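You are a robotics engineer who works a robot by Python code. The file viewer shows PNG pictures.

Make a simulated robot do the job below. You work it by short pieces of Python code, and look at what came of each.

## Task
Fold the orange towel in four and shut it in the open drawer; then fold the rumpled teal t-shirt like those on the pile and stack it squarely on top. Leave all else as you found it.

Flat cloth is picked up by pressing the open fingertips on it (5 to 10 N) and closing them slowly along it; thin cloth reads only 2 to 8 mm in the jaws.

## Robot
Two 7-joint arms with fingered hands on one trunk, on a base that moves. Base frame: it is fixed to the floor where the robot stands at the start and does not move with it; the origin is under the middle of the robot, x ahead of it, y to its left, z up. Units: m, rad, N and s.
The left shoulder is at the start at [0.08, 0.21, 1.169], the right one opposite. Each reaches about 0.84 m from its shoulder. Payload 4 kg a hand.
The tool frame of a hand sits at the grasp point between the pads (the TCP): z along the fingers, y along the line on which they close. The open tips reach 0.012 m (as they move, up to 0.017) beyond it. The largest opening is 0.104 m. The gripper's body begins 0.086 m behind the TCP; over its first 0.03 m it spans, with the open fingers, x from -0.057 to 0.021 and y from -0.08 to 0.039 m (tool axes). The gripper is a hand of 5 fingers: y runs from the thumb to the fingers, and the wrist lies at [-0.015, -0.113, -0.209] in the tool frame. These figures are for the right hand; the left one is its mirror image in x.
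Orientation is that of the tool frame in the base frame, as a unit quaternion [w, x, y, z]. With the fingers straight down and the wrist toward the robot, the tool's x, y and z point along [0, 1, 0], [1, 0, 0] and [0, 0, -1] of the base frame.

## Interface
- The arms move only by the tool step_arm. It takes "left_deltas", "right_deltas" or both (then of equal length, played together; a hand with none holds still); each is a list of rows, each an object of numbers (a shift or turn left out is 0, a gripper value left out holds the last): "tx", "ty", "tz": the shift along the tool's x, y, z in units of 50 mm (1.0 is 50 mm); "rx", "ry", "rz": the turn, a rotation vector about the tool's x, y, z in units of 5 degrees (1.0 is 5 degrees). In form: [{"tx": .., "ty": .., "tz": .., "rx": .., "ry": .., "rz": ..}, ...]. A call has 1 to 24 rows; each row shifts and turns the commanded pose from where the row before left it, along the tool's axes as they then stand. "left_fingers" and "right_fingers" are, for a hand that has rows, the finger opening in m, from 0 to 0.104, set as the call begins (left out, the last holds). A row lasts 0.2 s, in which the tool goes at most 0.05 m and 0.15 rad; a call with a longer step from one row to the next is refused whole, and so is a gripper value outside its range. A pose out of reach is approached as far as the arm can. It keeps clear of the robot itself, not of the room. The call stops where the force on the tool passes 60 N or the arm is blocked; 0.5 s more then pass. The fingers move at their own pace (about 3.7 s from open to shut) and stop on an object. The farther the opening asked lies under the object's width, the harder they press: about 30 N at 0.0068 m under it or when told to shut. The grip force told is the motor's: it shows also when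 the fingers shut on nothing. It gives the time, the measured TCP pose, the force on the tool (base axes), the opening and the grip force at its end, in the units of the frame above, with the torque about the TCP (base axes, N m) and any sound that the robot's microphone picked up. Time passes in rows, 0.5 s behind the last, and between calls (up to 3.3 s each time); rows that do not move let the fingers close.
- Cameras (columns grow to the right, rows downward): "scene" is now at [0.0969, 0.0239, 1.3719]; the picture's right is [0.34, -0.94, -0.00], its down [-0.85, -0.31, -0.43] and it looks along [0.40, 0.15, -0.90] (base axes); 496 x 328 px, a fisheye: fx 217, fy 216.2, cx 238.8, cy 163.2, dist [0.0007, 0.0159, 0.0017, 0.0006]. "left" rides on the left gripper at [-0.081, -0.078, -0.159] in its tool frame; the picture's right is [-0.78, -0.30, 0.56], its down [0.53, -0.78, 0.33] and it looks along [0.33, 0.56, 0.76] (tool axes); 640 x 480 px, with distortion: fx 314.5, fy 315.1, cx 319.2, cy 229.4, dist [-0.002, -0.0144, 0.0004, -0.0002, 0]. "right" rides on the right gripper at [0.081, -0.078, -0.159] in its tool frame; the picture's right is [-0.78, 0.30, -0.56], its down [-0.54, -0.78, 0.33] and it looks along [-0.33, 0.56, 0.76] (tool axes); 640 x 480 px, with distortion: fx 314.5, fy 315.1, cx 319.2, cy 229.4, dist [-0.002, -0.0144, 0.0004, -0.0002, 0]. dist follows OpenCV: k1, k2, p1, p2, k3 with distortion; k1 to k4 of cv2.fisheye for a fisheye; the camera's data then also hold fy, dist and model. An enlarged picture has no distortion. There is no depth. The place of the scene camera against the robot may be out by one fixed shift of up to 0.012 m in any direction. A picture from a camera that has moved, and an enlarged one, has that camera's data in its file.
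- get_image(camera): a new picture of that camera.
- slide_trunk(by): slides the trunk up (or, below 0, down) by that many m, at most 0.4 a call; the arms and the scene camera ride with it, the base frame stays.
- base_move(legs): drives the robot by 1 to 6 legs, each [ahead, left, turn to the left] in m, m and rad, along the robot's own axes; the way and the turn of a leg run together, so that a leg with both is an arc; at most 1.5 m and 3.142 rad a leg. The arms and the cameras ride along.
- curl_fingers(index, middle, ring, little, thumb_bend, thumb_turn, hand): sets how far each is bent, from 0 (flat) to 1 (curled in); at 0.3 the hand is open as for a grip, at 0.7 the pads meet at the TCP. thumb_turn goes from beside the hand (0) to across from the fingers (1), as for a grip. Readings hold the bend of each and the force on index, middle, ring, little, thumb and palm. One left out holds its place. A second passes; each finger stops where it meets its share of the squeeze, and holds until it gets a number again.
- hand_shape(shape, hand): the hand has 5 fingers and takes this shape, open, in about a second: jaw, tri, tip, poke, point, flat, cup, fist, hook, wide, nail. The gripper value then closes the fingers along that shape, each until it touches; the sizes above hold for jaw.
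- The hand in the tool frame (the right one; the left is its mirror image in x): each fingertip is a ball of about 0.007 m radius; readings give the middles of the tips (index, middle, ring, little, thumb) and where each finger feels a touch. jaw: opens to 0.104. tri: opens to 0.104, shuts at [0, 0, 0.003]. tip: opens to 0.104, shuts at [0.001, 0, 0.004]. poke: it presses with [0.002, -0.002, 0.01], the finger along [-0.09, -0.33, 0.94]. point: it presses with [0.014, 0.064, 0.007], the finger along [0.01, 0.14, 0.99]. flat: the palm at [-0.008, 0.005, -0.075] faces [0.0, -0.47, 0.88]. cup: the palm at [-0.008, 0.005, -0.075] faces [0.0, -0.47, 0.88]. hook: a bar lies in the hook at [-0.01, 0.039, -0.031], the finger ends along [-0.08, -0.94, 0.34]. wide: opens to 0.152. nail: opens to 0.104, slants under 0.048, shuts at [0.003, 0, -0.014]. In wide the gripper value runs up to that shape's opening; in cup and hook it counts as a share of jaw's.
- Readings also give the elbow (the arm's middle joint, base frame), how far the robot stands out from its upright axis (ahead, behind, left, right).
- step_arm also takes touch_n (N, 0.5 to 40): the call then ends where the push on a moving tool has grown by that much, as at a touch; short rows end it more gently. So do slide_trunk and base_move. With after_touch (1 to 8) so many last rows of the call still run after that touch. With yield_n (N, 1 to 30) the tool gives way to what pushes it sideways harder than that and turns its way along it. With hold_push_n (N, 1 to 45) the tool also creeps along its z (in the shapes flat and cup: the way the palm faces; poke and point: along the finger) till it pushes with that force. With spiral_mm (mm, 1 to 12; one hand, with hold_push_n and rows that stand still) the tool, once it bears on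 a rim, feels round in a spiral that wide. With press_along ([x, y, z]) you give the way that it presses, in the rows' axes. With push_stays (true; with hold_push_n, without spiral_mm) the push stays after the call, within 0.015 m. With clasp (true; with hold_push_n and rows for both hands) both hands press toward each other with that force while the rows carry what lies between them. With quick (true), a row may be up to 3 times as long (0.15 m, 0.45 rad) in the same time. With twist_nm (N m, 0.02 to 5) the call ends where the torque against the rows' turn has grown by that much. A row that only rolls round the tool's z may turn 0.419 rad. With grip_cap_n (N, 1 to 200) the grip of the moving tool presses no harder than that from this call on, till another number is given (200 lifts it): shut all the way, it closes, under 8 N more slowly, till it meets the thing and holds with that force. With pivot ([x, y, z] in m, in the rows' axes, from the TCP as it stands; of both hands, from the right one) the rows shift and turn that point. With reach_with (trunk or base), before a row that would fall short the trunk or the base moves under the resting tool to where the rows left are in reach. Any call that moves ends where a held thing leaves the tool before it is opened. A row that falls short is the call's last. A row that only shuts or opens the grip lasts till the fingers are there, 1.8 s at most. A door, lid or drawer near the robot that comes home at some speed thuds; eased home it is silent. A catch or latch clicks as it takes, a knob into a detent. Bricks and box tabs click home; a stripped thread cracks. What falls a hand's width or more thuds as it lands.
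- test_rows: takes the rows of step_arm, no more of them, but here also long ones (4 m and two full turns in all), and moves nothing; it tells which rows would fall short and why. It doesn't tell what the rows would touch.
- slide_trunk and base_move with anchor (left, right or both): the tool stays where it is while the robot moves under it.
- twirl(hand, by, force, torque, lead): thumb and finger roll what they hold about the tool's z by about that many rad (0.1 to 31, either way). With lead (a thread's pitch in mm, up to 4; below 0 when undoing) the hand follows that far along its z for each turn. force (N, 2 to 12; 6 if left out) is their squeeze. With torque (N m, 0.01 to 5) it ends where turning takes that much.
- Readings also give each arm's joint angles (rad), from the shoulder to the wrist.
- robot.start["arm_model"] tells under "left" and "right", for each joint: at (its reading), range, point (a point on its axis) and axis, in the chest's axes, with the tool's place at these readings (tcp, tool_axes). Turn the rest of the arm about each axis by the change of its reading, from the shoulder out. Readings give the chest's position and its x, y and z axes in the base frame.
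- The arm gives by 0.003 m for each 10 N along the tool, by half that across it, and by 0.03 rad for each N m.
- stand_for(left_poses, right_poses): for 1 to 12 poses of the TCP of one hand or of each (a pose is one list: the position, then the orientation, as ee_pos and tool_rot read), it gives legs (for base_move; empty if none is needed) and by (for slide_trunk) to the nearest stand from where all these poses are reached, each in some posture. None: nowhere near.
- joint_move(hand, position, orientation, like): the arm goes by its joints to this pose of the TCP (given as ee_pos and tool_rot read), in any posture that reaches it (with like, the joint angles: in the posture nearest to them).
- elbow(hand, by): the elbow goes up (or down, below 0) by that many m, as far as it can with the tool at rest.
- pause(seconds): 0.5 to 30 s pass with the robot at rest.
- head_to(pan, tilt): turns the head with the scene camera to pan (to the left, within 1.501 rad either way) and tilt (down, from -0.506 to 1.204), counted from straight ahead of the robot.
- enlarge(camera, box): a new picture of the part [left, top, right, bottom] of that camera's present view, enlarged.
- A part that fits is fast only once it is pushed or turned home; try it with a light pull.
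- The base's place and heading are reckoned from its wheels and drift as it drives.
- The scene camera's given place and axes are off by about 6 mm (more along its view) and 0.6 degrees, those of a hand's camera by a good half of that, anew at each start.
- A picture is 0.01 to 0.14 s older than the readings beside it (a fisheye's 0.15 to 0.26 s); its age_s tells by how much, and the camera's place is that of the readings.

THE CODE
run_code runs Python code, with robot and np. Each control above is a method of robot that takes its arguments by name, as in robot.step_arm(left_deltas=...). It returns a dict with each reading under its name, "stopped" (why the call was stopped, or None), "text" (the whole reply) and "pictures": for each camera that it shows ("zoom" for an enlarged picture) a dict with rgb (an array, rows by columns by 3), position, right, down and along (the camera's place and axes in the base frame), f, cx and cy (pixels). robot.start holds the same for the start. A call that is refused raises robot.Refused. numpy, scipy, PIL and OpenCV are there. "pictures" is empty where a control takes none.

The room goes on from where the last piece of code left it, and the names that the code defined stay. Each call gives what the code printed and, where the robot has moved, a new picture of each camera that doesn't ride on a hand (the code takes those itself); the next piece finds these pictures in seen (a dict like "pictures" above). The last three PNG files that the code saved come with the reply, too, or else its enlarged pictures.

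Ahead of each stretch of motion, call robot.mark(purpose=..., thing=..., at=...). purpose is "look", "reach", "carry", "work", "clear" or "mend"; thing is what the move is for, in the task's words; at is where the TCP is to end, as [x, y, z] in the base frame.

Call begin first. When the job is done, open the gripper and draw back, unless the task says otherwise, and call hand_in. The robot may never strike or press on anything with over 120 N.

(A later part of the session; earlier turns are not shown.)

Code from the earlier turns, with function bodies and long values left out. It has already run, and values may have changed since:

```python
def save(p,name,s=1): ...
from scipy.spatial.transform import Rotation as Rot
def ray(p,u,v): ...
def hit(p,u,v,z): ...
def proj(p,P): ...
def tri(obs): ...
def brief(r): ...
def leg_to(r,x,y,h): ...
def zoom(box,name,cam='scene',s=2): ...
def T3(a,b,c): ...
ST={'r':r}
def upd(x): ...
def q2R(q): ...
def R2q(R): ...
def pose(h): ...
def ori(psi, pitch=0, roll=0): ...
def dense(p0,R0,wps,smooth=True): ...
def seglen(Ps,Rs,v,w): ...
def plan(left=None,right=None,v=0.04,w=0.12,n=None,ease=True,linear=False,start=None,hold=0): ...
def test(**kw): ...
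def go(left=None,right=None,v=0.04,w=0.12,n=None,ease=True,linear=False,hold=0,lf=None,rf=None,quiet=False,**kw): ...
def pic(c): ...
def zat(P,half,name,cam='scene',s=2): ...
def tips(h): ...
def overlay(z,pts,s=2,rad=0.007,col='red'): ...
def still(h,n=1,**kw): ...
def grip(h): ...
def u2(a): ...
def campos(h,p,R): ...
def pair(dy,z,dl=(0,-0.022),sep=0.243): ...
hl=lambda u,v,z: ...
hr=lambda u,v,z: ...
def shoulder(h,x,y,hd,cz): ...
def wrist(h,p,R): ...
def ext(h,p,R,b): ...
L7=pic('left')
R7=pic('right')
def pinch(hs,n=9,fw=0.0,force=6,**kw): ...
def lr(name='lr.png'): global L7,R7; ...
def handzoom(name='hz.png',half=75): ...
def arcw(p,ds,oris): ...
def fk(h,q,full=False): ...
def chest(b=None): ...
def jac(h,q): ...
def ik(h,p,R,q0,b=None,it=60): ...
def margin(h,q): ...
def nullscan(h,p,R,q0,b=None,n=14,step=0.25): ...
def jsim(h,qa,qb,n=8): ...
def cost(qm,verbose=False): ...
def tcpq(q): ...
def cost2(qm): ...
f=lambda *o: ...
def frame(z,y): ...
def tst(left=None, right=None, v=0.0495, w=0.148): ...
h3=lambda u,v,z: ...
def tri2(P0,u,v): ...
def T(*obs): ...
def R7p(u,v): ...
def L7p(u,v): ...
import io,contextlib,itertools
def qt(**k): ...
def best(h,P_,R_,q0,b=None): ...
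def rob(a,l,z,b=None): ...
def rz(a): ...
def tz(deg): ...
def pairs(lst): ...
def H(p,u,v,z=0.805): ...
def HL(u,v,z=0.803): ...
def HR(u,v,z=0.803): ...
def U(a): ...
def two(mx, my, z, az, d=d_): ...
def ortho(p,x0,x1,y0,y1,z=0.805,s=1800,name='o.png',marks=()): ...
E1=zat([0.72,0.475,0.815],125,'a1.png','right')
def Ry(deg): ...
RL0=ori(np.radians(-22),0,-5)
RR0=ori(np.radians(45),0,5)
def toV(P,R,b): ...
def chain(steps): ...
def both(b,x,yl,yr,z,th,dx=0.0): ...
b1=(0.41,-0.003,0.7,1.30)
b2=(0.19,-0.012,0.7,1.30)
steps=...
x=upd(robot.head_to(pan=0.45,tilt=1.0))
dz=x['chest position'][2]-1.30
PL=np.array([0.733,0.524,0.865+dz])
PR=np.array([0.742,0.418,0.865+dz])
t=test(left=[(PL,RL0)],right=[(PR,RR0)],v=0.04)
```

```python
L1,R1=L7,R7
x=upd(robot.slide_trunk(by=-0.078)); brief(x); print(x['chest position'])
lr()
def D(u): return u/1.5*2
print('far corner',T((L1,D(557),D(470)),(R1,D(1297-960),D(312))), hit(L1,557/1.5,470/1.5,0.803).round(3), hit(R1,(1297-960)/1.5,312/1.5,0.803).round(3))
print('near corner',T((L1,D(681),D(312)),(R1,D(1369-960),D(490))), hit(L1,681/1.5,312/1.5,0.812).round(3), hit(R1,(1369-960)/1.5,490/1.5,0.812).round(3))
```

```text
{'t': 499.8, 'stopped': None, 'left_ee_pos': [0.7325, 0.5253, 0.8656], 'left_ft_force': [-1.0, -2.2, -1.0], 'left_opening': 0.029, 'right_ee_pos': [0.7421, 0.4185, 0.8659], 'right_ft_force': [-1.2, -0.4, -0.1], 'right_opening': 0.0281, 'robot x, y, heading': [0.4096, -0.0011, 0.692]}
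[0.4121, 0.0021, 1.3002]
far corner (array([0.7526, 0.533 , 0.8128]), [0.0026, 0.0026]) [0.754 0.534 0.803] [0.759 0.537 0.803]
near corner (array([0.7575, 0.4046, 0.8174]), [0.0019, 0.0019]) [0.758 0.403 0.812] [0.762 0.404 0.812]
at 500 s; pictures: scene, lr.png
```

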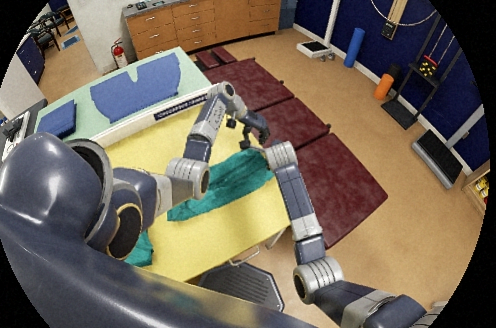

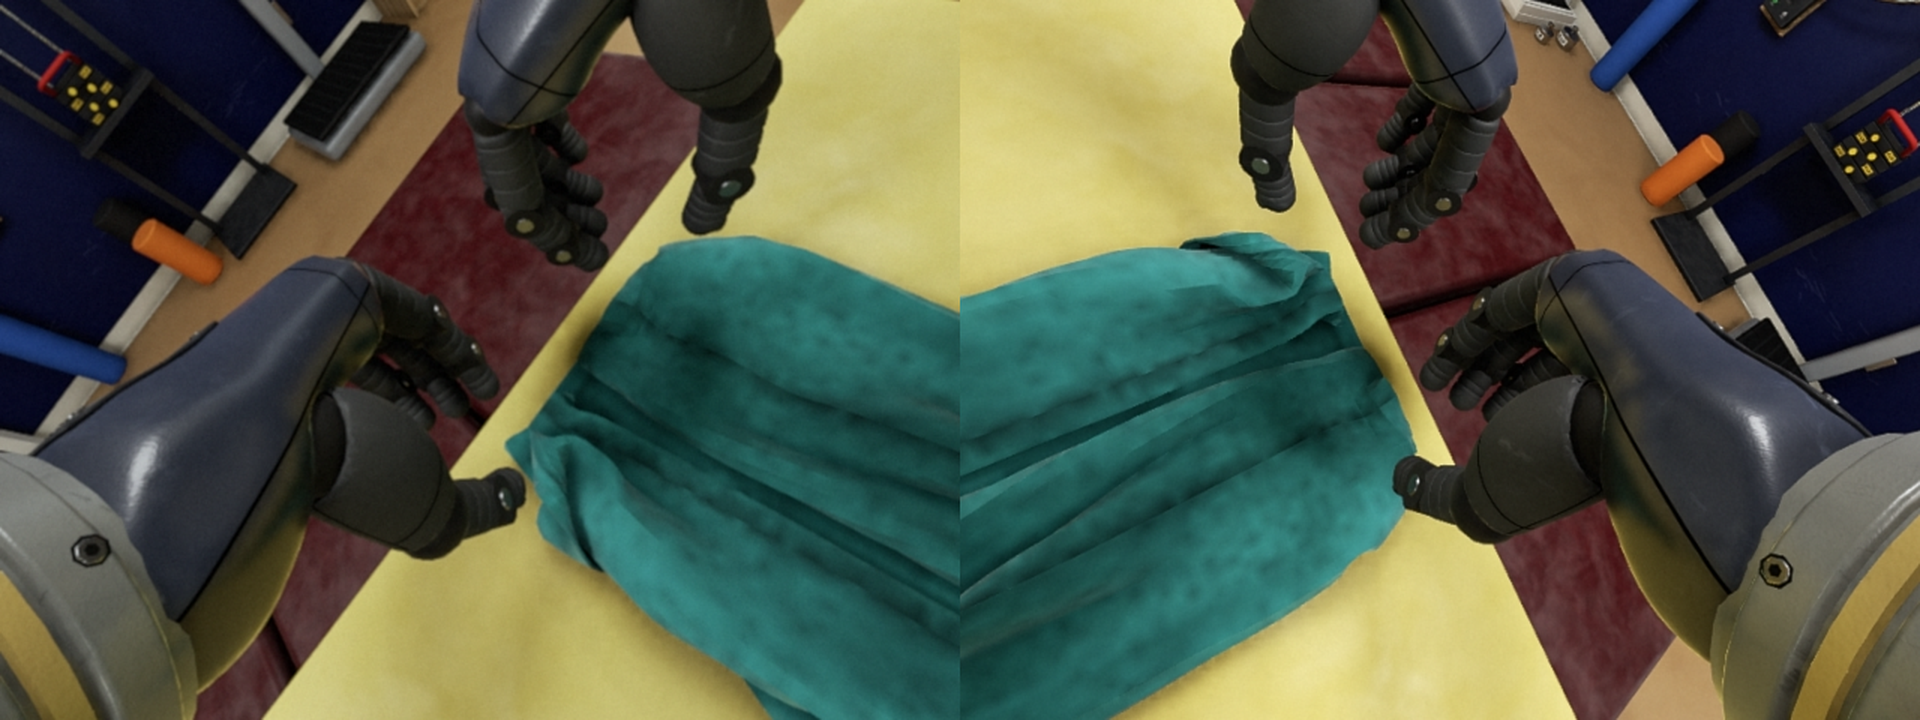

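```python
Lg=np.array([0.741,0.519,0.811]); Rg=np.array([0.748,0.417,0.811])
Lw=[(Lg+[0,0,0.03],RL0),(Lg+[0,0,0.012],RL0)]; Rw=[(Rg+[0,0,0.03],RR0),(Rg+[0,0,0.012],RR0)]
t=test(left=Lw+[(Lg,RL0)],right=Rw+[(Rg,RR0)],v=0.014,ease=False)
if 'every row is in reach' in t['text']:
    go(left=Lw,right=Rw,v=0.014,ease=False,quiet=True)
    go(left=[(Lg,RL0)],right=[(Rg,RR0)],v=0.006,ease=False,touch_n=5,quiet=True)
    still(['left','right'],2,hold_push_n=6)
    lr(); a,b=handzoom('hz0.png',half=80)
```

```text
5 rows: every row is in reach
left fingertips at the last pose, as now bent (base frame): [[0.76, 0.504, 0.807], [0.766, 0.52, 0.806], [0.773, 0.535, 0.809], [0.781, 0.549, 0.819], [0.72, 0.527, 0.808]]
right fingertips at the last pose, as now bent (base frame): [[0.759, 0.437, 0.807], [0.771, 0.425, 0.805], [0.782, 0.413, 0.808], [0.796, 0.404, 0.818], [0.732, 0.401, 0.807]]
{'t': 503.3, 'stopped': None, 'left_ee_pos': [0.7406, 0.5189, 0.8133], 'left_ft_force': [-2.1, 0.2, 3.8], 'left_opening': 0.0308, 'right_ee_pos': [0.7476, 0.4172, 0.813], 'right_ft_force': [0.8, -0.3, 2.8], 'right_opening': 0.0334, 'robot x, y, heading': [0.4096, -0.0011, 0.692]}
  > left joints allow a turn about the tool's z of: [0.349, -1.92]
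  > right joints allow a turn about the tool's z of: [1.047, -1.571]
at 503 s; pictures: scene, lr.png, hz0.png
```

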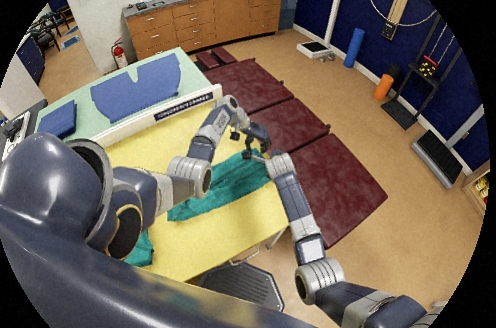

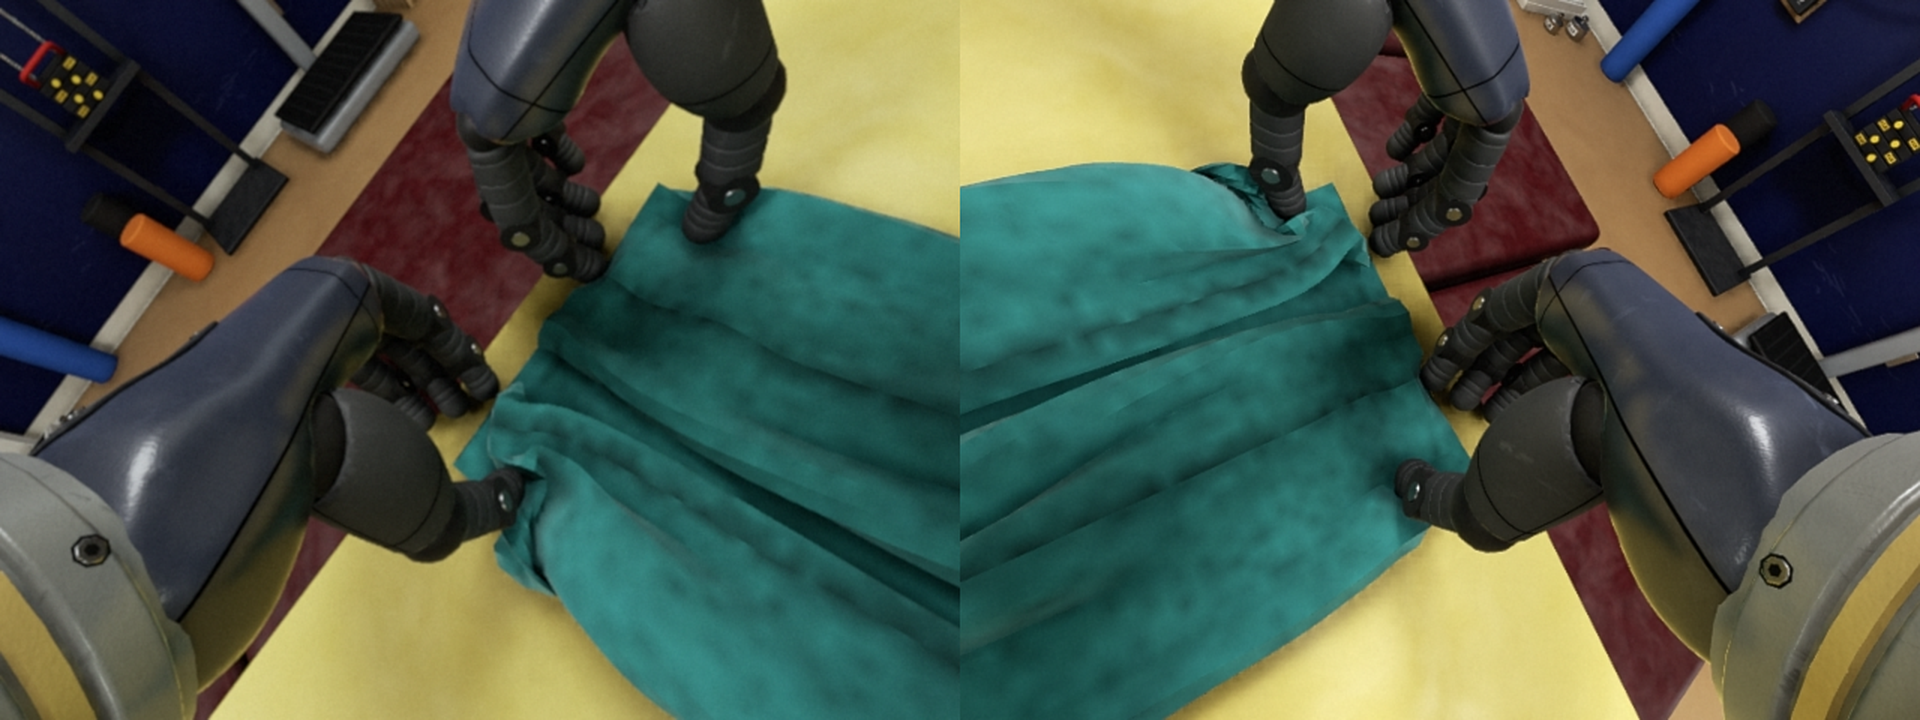

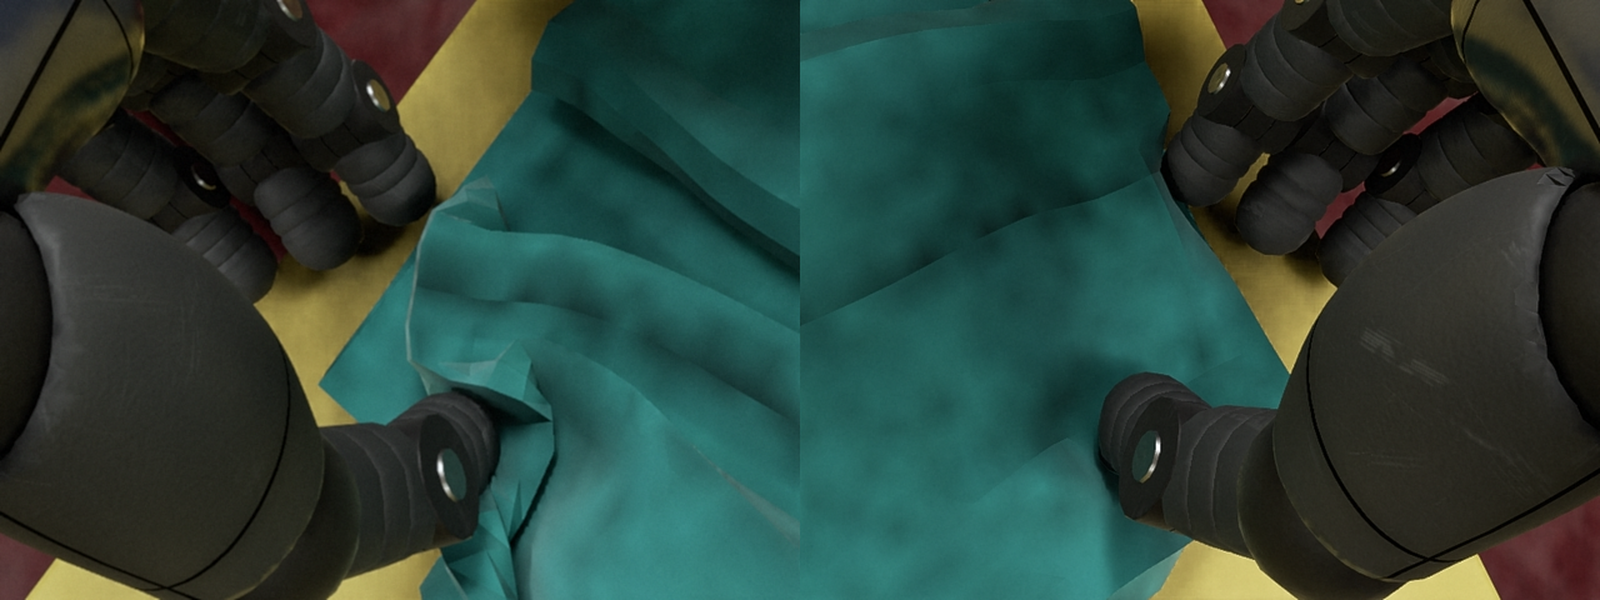

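```python
still(['left','right'],1,left_fingers=0,right_fingers=0,hold_push_n=6)
robot.mark(purpose='work',thing='teal t-shirt (fold hem up to the shoulders)',at=[0.36,0.45,0.845])
def hp(x,y,z,th,d=0.104,dx=0.007): return (np.array([x-dx/2,y+d/2,z]),Ry(th)@RL0),(np.array([x+dx/2,y-d/2,z]),Ry(th)@RR0)
def pair(lst,**k):
    w=[hp(*a,**k) for a in lst]; return dict(left=[a[0] for a in w],right=[a[1] for a in w])
go(**pair([(0.741,0.468,0.835,2),(0.728,0.467,0.868,6)]),v=0.013,ease=False)
lr(); Zs=zat([0.58,0.46,0.82],75,'z.png')
```

```text
{'t': 505.4, 'stopped': None, 'left_ee_pos': [0.7409, 0.5192, 0.8134], 'left_ft_force': [-2.9, 0.9, 5.9], 'left_opening': 0.0, 'right_ee_pos': [0.7473, 0.4178, 0.8129], 'right_ft_force': [0.2, 0.2, 7.2], 'right_opening': 0.0055, 'robot x, y, heading': [0.4096, -0.0011, 0.692]}
  > left joints allow a turn about the tool's z of: [0.175, -1.92]
  > right joints allow a turn about the tool's z of: [1.047, -1.571]
{'t': 507.3, 'stopped': None, 'left_ee_pos': [0.7236, 0.5183, 0.8657], 'left_ft_force': [-1.5, -0.4, -1.3], 'left_opening': 0.0, 'right_ee_pos': [0.7313, 0.4138, 0.8651], 'right_ft_force': [-0.3, -1.4, -1.6], 'right_opening': 0.0018, 'robot x, y, heading': [0.4096, -0.0011, 0.692]}
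  > left joints allow a turn about the tool's z of: [0.698, -1.745]
  > right joints allow a turn about the tool's z of: [1.222, -2.094]
left err [-0.0009 -0.0007 -0.0023] roterr 0.3 rows 5
right err [-0.0002 -0.0012 -0.0029] roterr 0.4 rows 5
at 509 s; pictures: scene, lr.png, z.png
```

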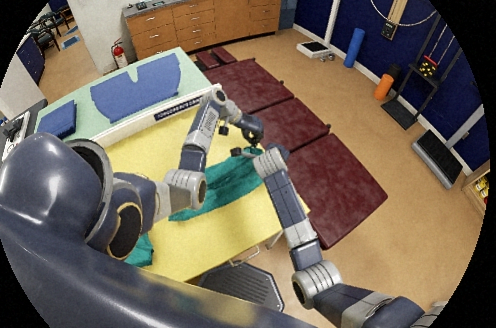

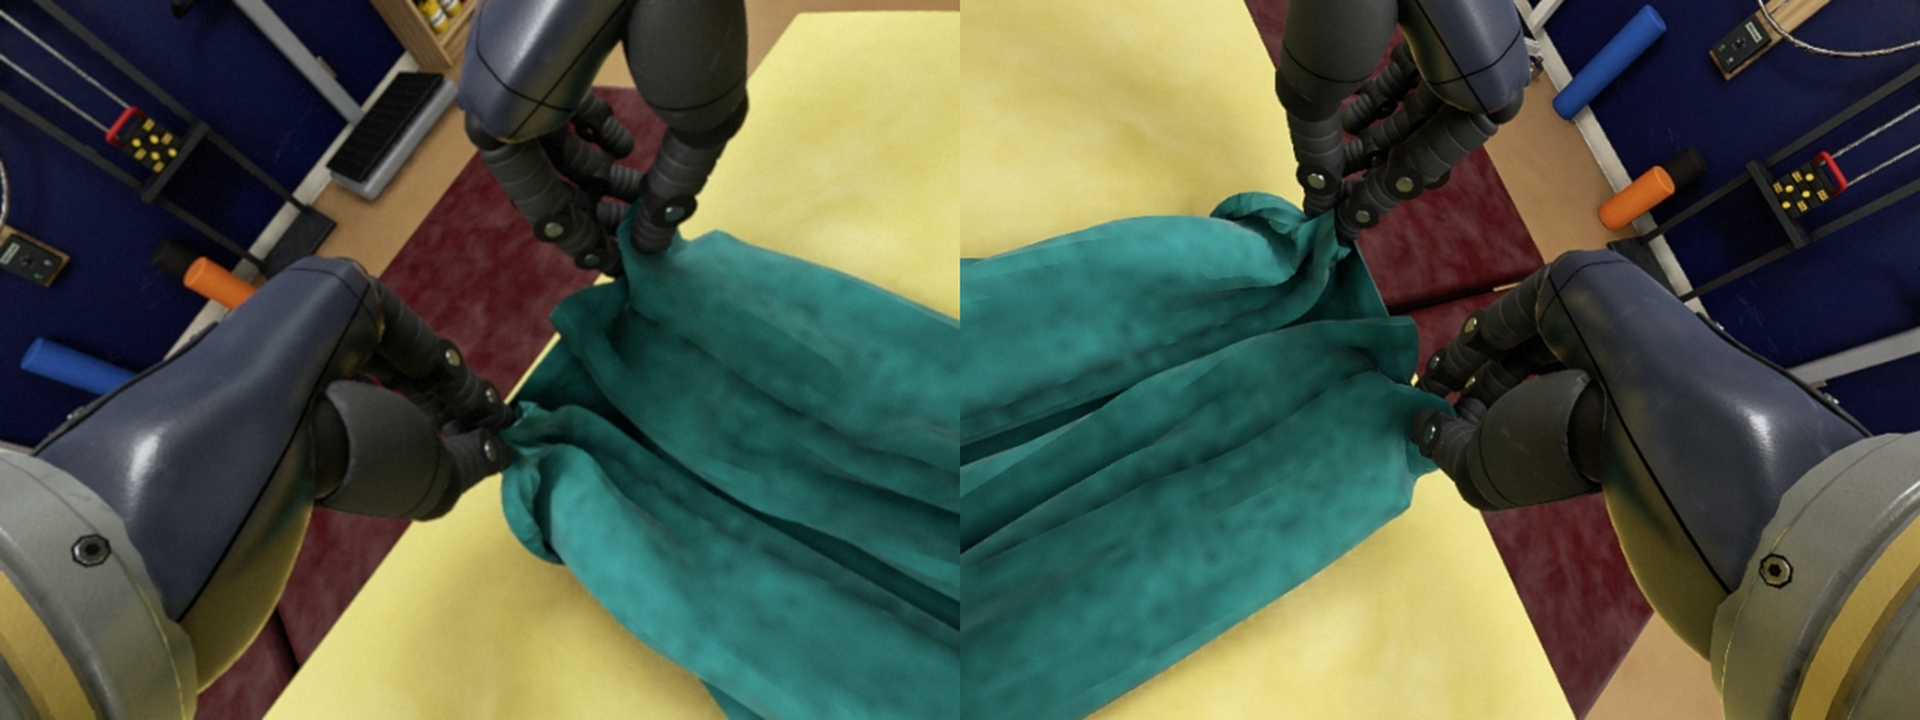

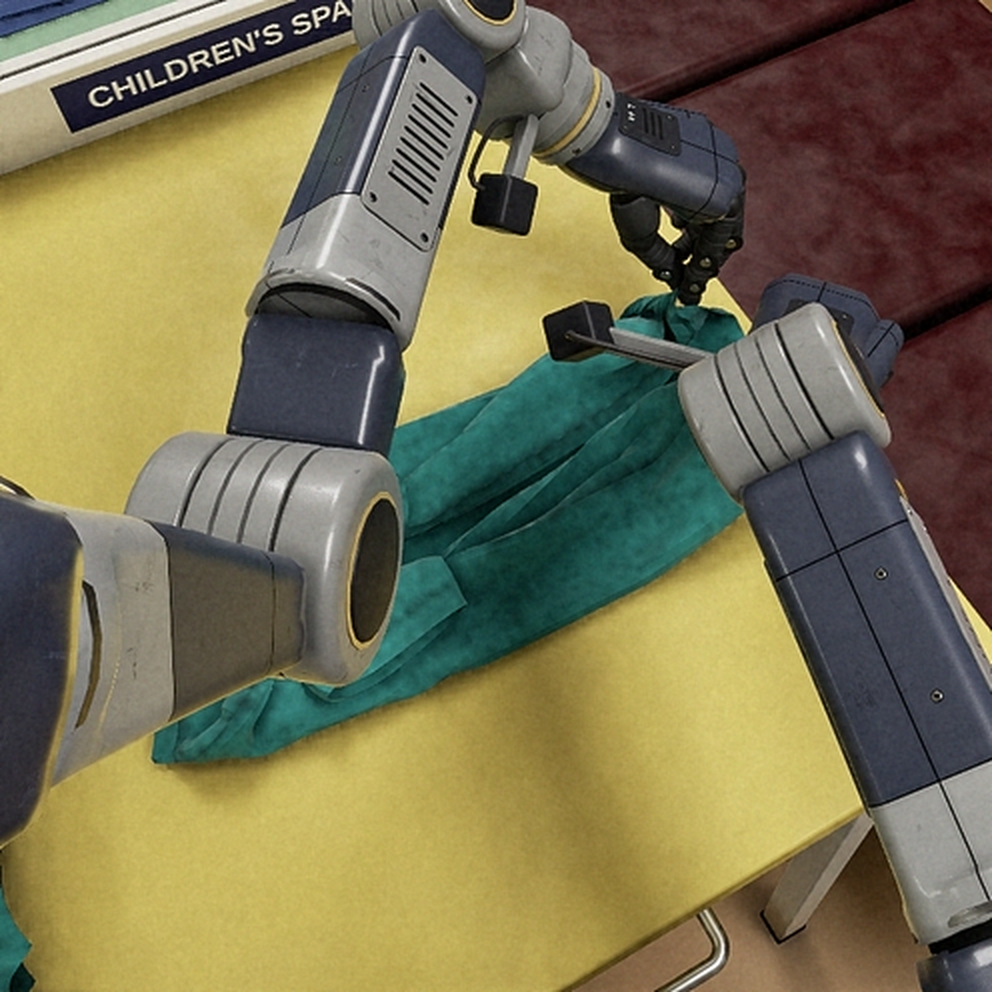

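```python
go(**pair([(0.70,0.465,0.905,9),(0.655,0.462,0.94,12)]),v=0.02,ease=False)
lr(); Zs=zat([0.58,0.46,0.84],75,'z.png')
print(ST['r']['left_joint angles'],ST['r']['right_joint angles'],ST['r']['left_elbow'],ST['r']['right_elbow'])
```

```text
{'t': 511.2, 'stopped': None, 'left_ee_pos': [0.6519, 0.5142, 0.9395], 'left_ft_force': [-0.8, 0.5, -0.7], 'left_opening': 0.0, 'right_ee_pos': [0.6595, 0.4109, 0.9395], 'right_ft_force': [-1.0, -1.8, 1.3], 'right_opening': 0.0007, 'robot x, y, heading': [0.4096, -0.0011, 0.692]}
  > left joints allow a turn about the tool's z of: [2.094, -1.745]
  > right joints allow a turn about the tool's z of: [1.396, -2.793]
left err [ 0.0004  0.0002 -0.0005] roterr 0.3 rows 6
right err [ 0.001   0.0009 -0.0005] roterr 0.2 rows 6
[0.328, 0.517, 0.15, 1.312, 0.782, -1.742, -1.372] [-0.946, 0.534, -0.063, 1.311, -0.614, -1.374, 0.866] [0.408, 0.322, 1.03] [0.598, 0.024, 1.032]
at 511 s; pictures: scene, lr.png, z.png
```

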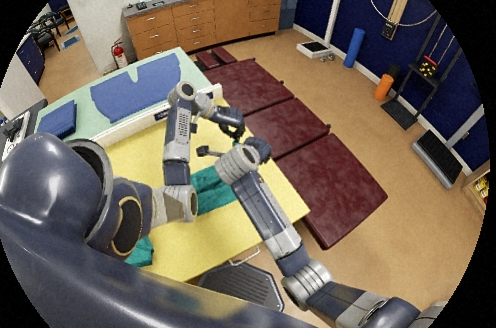

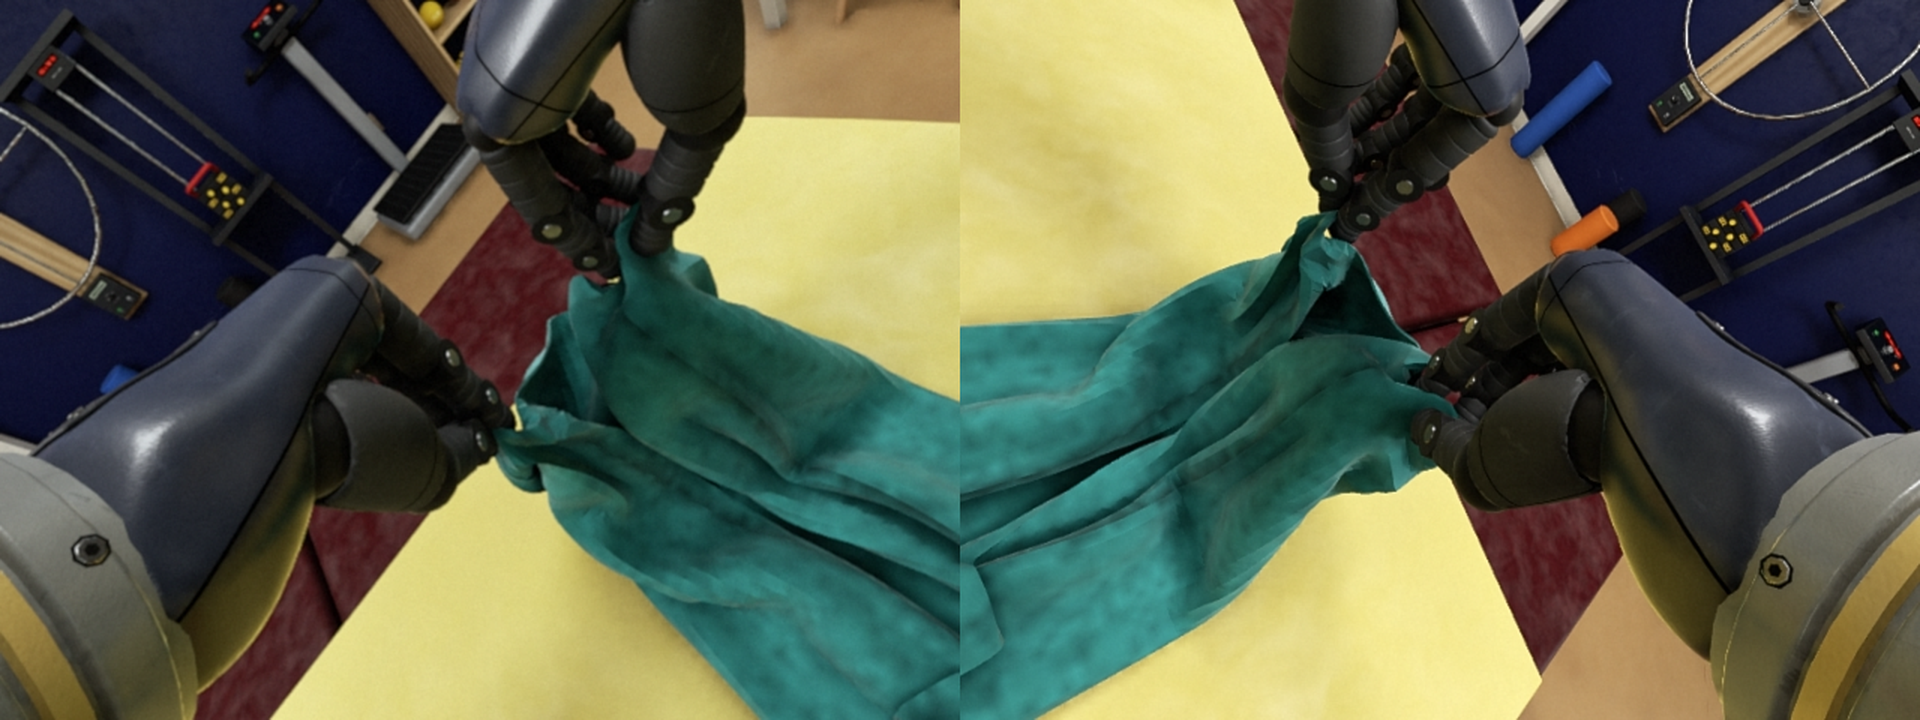

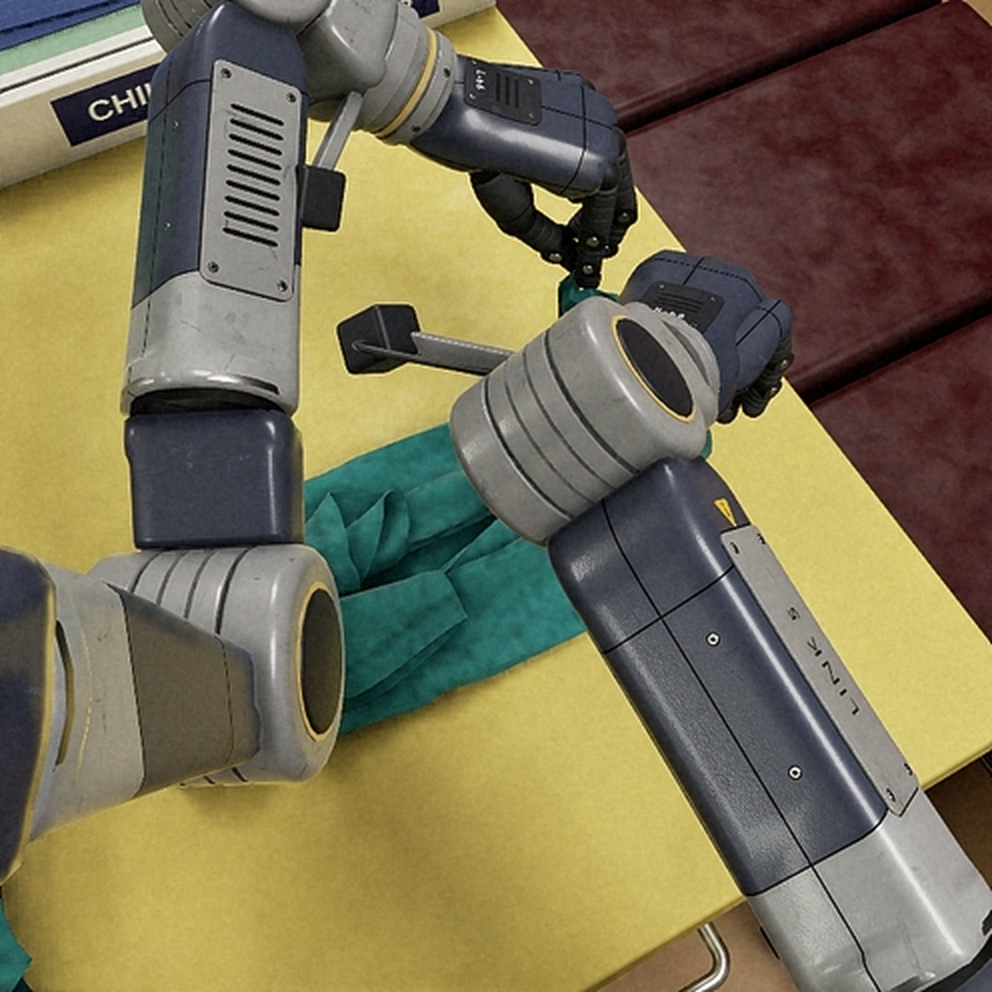

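```python
x=upd(robot.base_move(legs=[leg_to(ST['r'],0.195,-0.012,0.692)])); brief(x)
lr(); Zs=zat([0.42,0.44,0.84],75,'z.png')
```

```text
{'t': 513.6, 'stopped': None, 'left_ee_pos': [0.4342, 0.5032, 0.9396], 'left_ft_force': [-0.6, 0.1, 0.3], 'left_opening': 0.0, 'right_ee_pos': [0.4418, 0.3998, 0.94], 'right_ft_force': [-1.8, -2.0, -1.9], 'right_opening': 0.0007, 'robot x, y, heading': [0.195, -0.0157, 0.704]}
at 514 s; pictures: scene, lr.png, z.png
```

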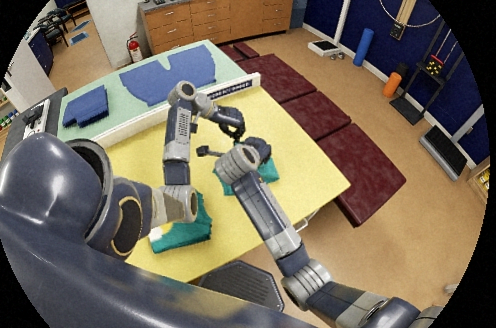

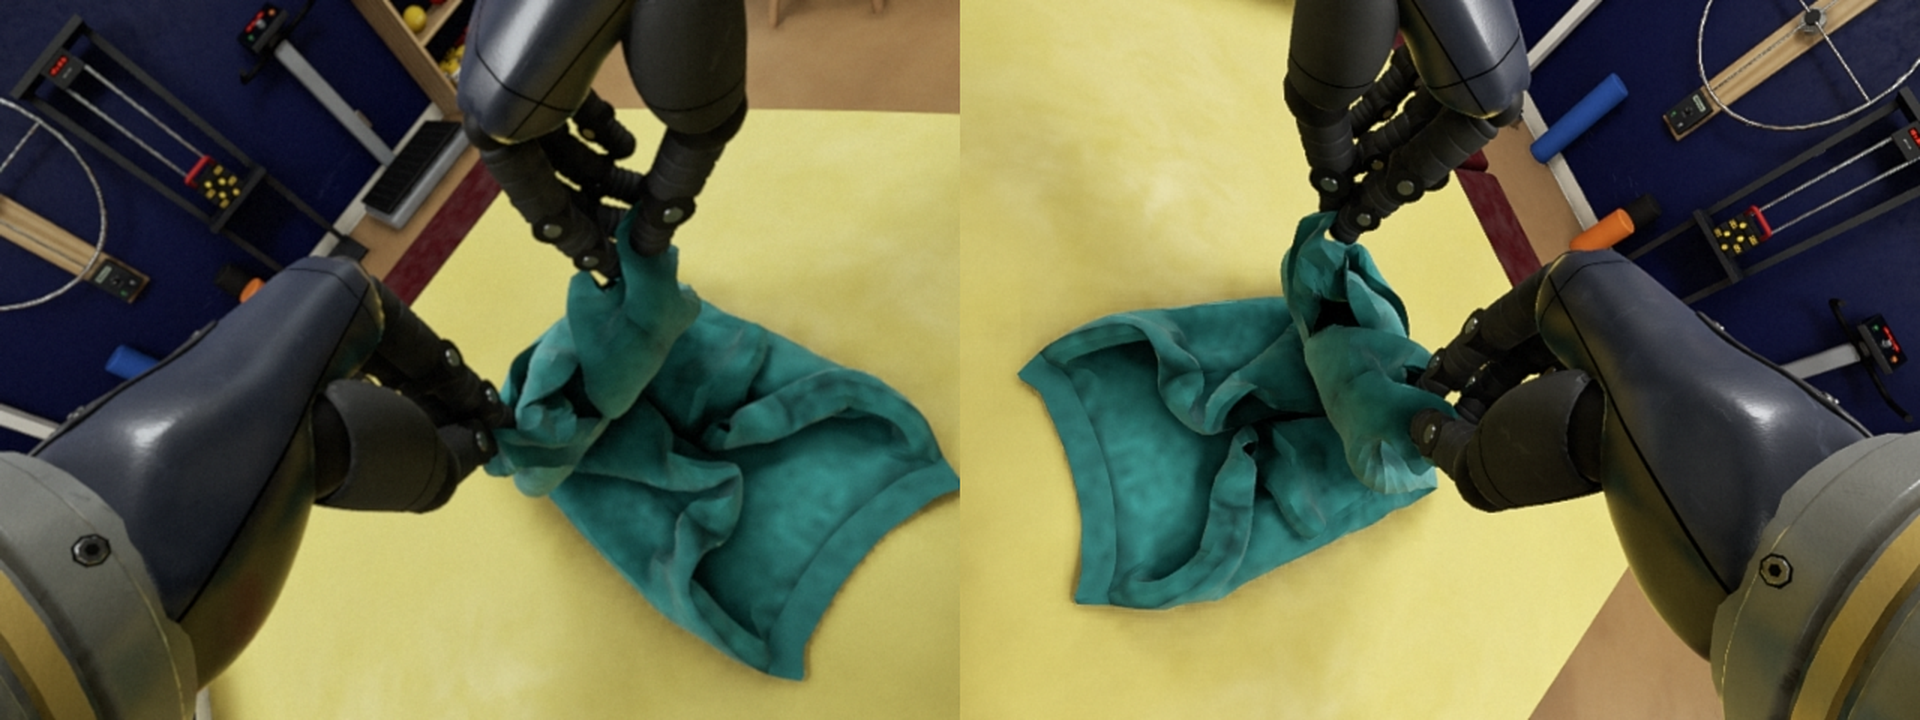

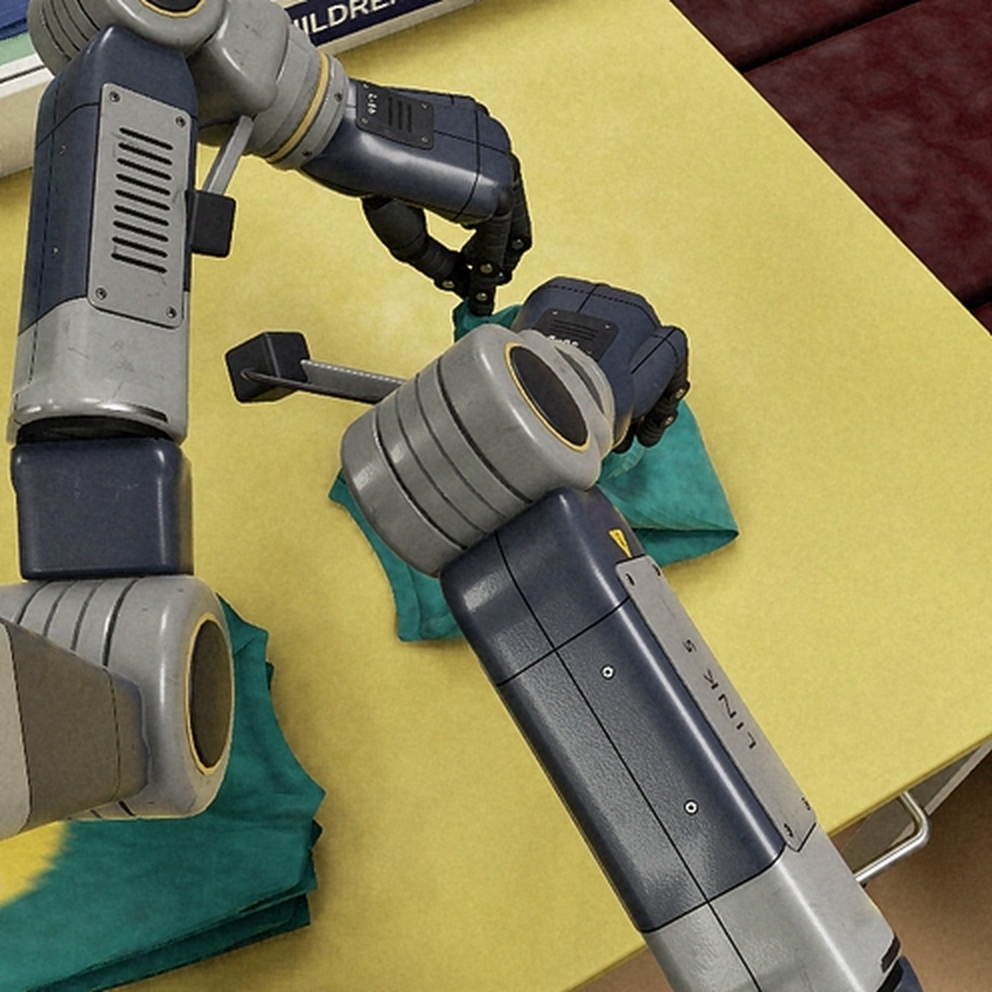

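```python
def TT(l,r): return T((L7,D(l[0]),D(l[1])),(R7,D(r[0]-960),D(r[1])))
print('far collar',TT((803,679),(1019,374)),HL(803,679,0.806),HR(1019,374,0.806))
print('near collar',TT((958,490),(1077,602)),HR(1077,602,0.806))
print('far edge',[HR(u,v,0.815) for u,v in [(1075,325),(1110,313),(1200,303),(1280,297)]])
print('near edge',[HR(u,v,0.808) for u,v in [(1165,608),(1220,596),(1300,556),(1436,490)]])
print('fold',H(Zs,738,535,0.81),H(Zs,686,402,0.82))
Zp=zat([0.16,0.36,0.84],55,'a1.png')
```

```text
far collar (array([0.3313, 0.4952, 0.8076]), [0.002, 0.002]) [0.329 0.495 0.806] [0.333 0.496 0.806]
near collar (array([0.3362, 0.3894, 0.7964]), [0.002, 0.002]) [0.337 0.389 0.806]
far edge [array([0.357, 0.515, 0.815]), array([0.373, 0.52 , 0.815]), array([0.42 , 0.524, 0.815]), array([0.472, 0.526, 0.815])]
near edge [array([0.368, 0.372, 0.808]), array([0.391, 0.366, 0.808]), array([0.436, 0.367, 0.808]), array([0.549, 0.366, 0.808])]
fold [0.548 0.368 0.81 ] [0.562 0.462 0.82 ]
at 514 s; pictures: a1.png
```

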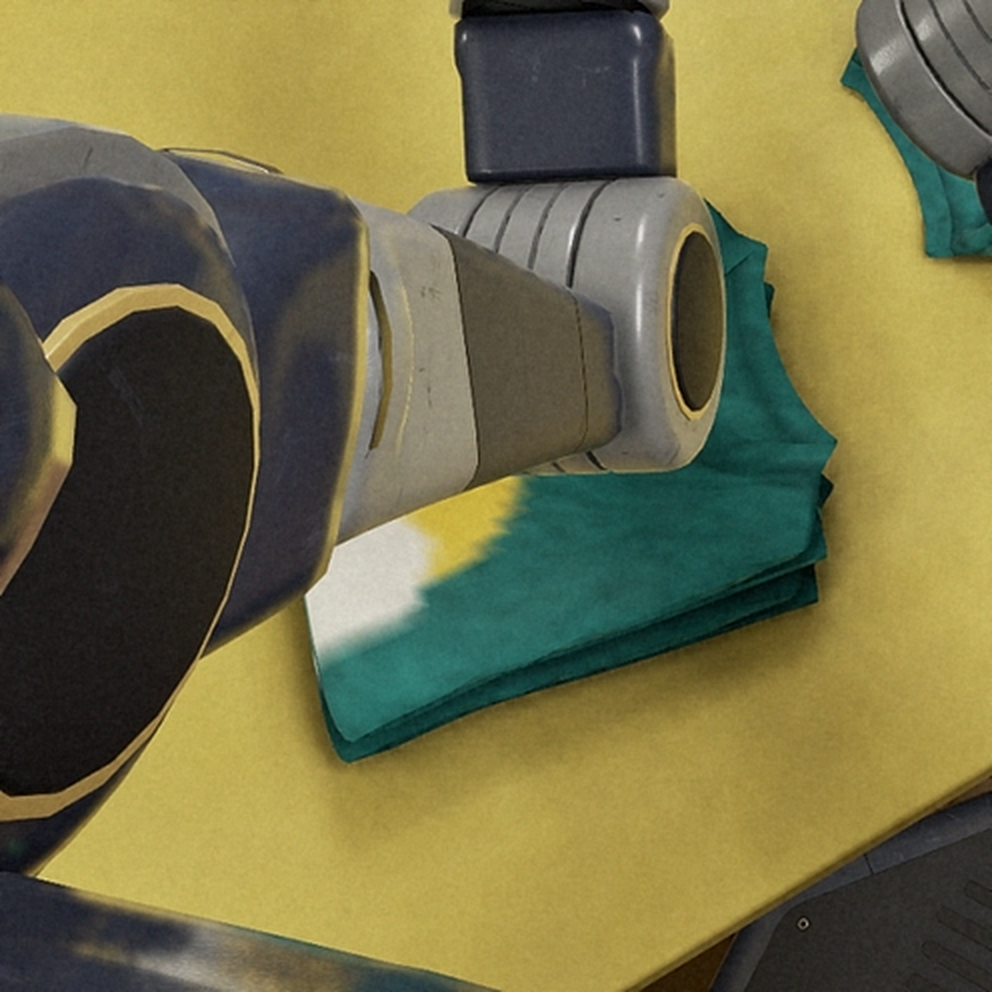

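```python
w=[hp(0.412,0.449,0.912,18,d=0.11),hp(0.392,0.446,0.878,25,d=0.116),hp(0.383,0.445,0.848,30,d=0.119)]
K=dict(left=[a[0] for a in w],right=[a[1] for a in w])
t=test(**K,v=0.016,ease=False)
if 'every row is in reach' in t['text']:
    go(**K,v=0.016,ease=False)
    lr(); Zs=zat([0.44,0.44,0.82],65,'z.png')
    print(ST['r']['left_joint angles'],ST['r']['right_joint angles'],ST['r']['left_elbow'],ST['r']['right_elbow'])
```

```text
7 rows: every row is in reach
left fingertips at the last pose, as now bent (base frame): [[0.381, 0.496, 0.845], [0.388, 0.512, 0.845], [0.389, 0.53, 0.85], [0.39, 0.544, 0.865], [0.38, 0.507, 0.847]]
right fingertips at the last pose, as now bent (base frame): [[0.393, 0.399, 0.847], [0.402, 0.383, 0.851], [0.405, 0.368, 0.856], [0.41, 0.357, 0.872], [0.384, 0.385, 0.847]]
{'t': 516.2, 'stopped': None, 'left_ee_pos': [0.3792, 0.5046, 0.8472], 'left_ft_force': [0.0, 0.1, -1.3], 'left_opening': 0.0, 'right_ee_pos': [0.3869, 0.3858, 0.8481], 'right_ft_force': [-0.3, -2.0, 0.6], 'right_opening': 0.0007, 'robot x, y, heading': [0.1951, -0.0156, 0.704]}
  > left joints allow a turn about the tool's z of: [1.571, -1.396]
  > right joints allow a turn about the tool's z of: [0.0, -2.793]
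left err [-0.0003  0.0001 -0.0008] roterr 0.1 rows 7
right err [0.0004 0.0003 0.0001] roterr 0.3 rows 7
[0.698, 0.351, -0.031, 1.054, 1.129, -1.613, -1.901] [-1.129, 0.532, -0.227, 0.878, -0.953, -1.361, 1.332] [0.135, 0.282, 1.011] [0.362, 0.01, 1.032]
at 517 s; pictures: scene, lr.png, z.png
```

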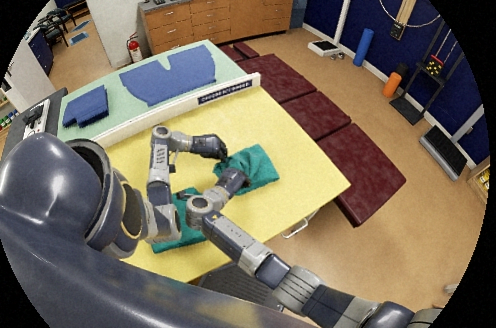

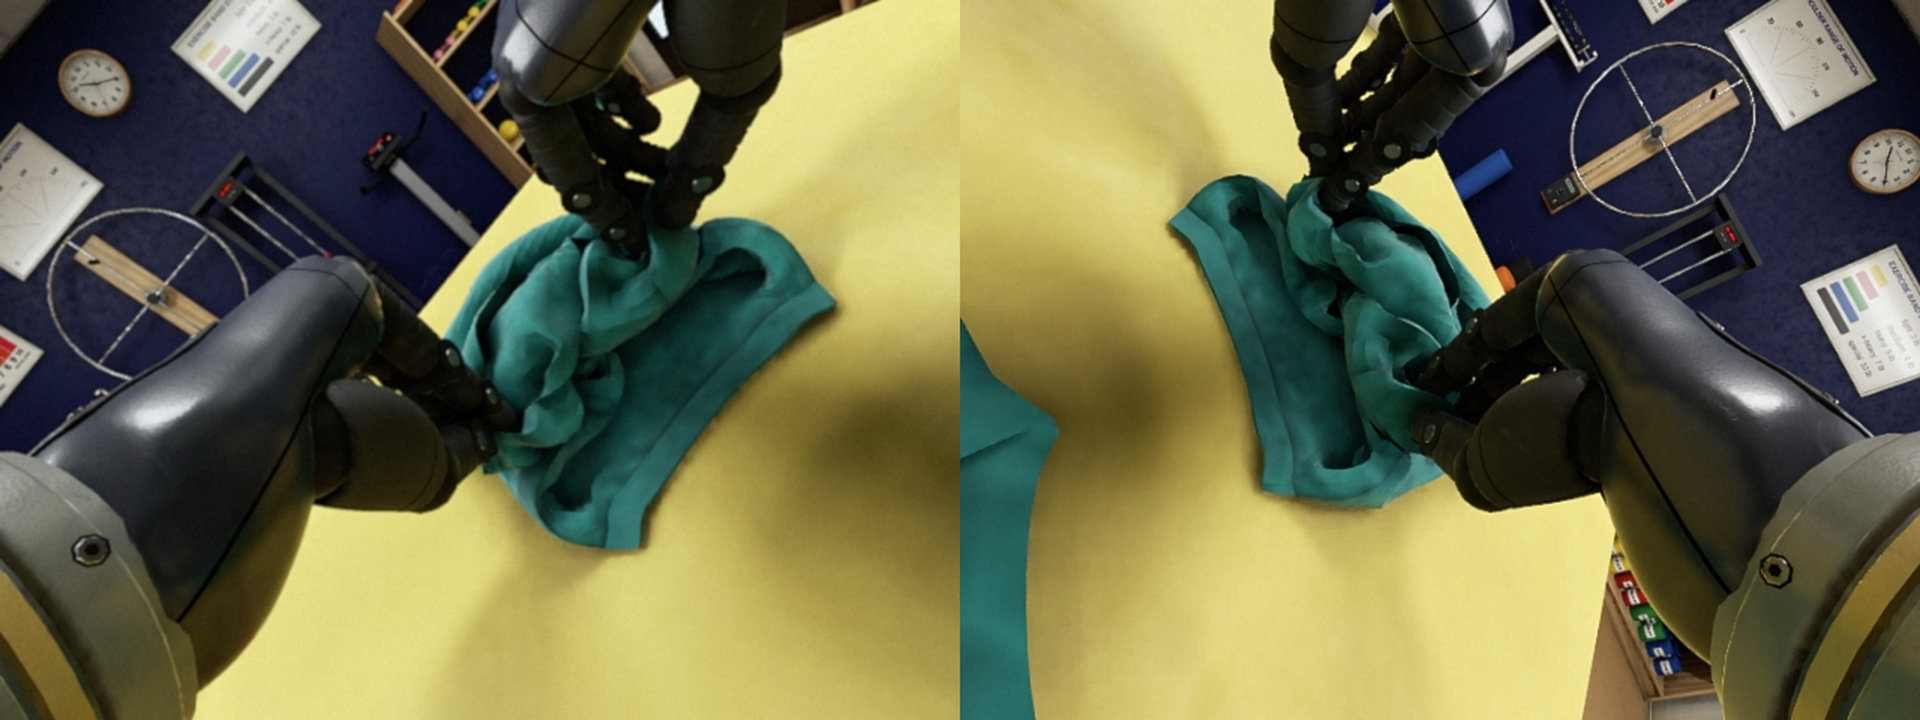

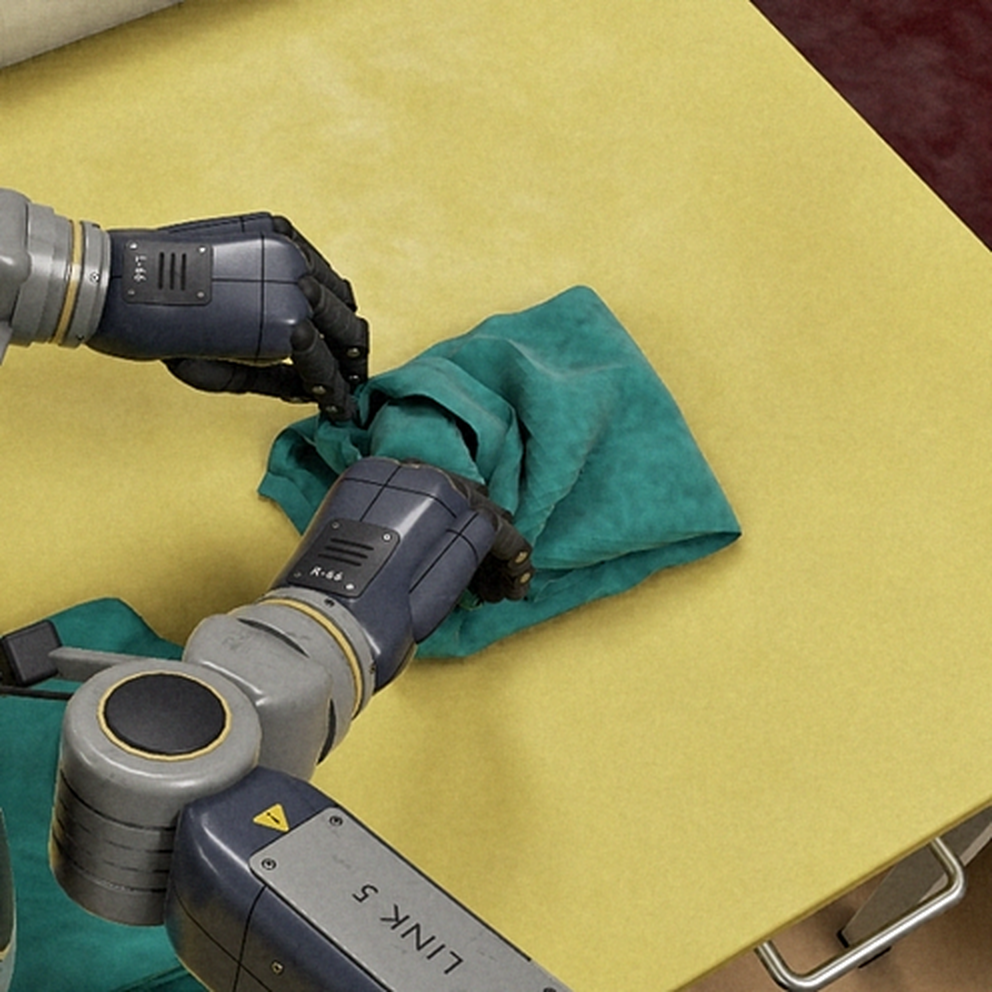

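```python
F1=zat([0.40,0.45,0.84],125,'a1.png','left')
F2=zat([0.40,0.45,0.84],125,'a2.png','right')
F3=zat([0.44,0.45,0.83],32,'a3.png')
```

```text
at 517 s; pictures: a1.png, a2.png, a3.png
```

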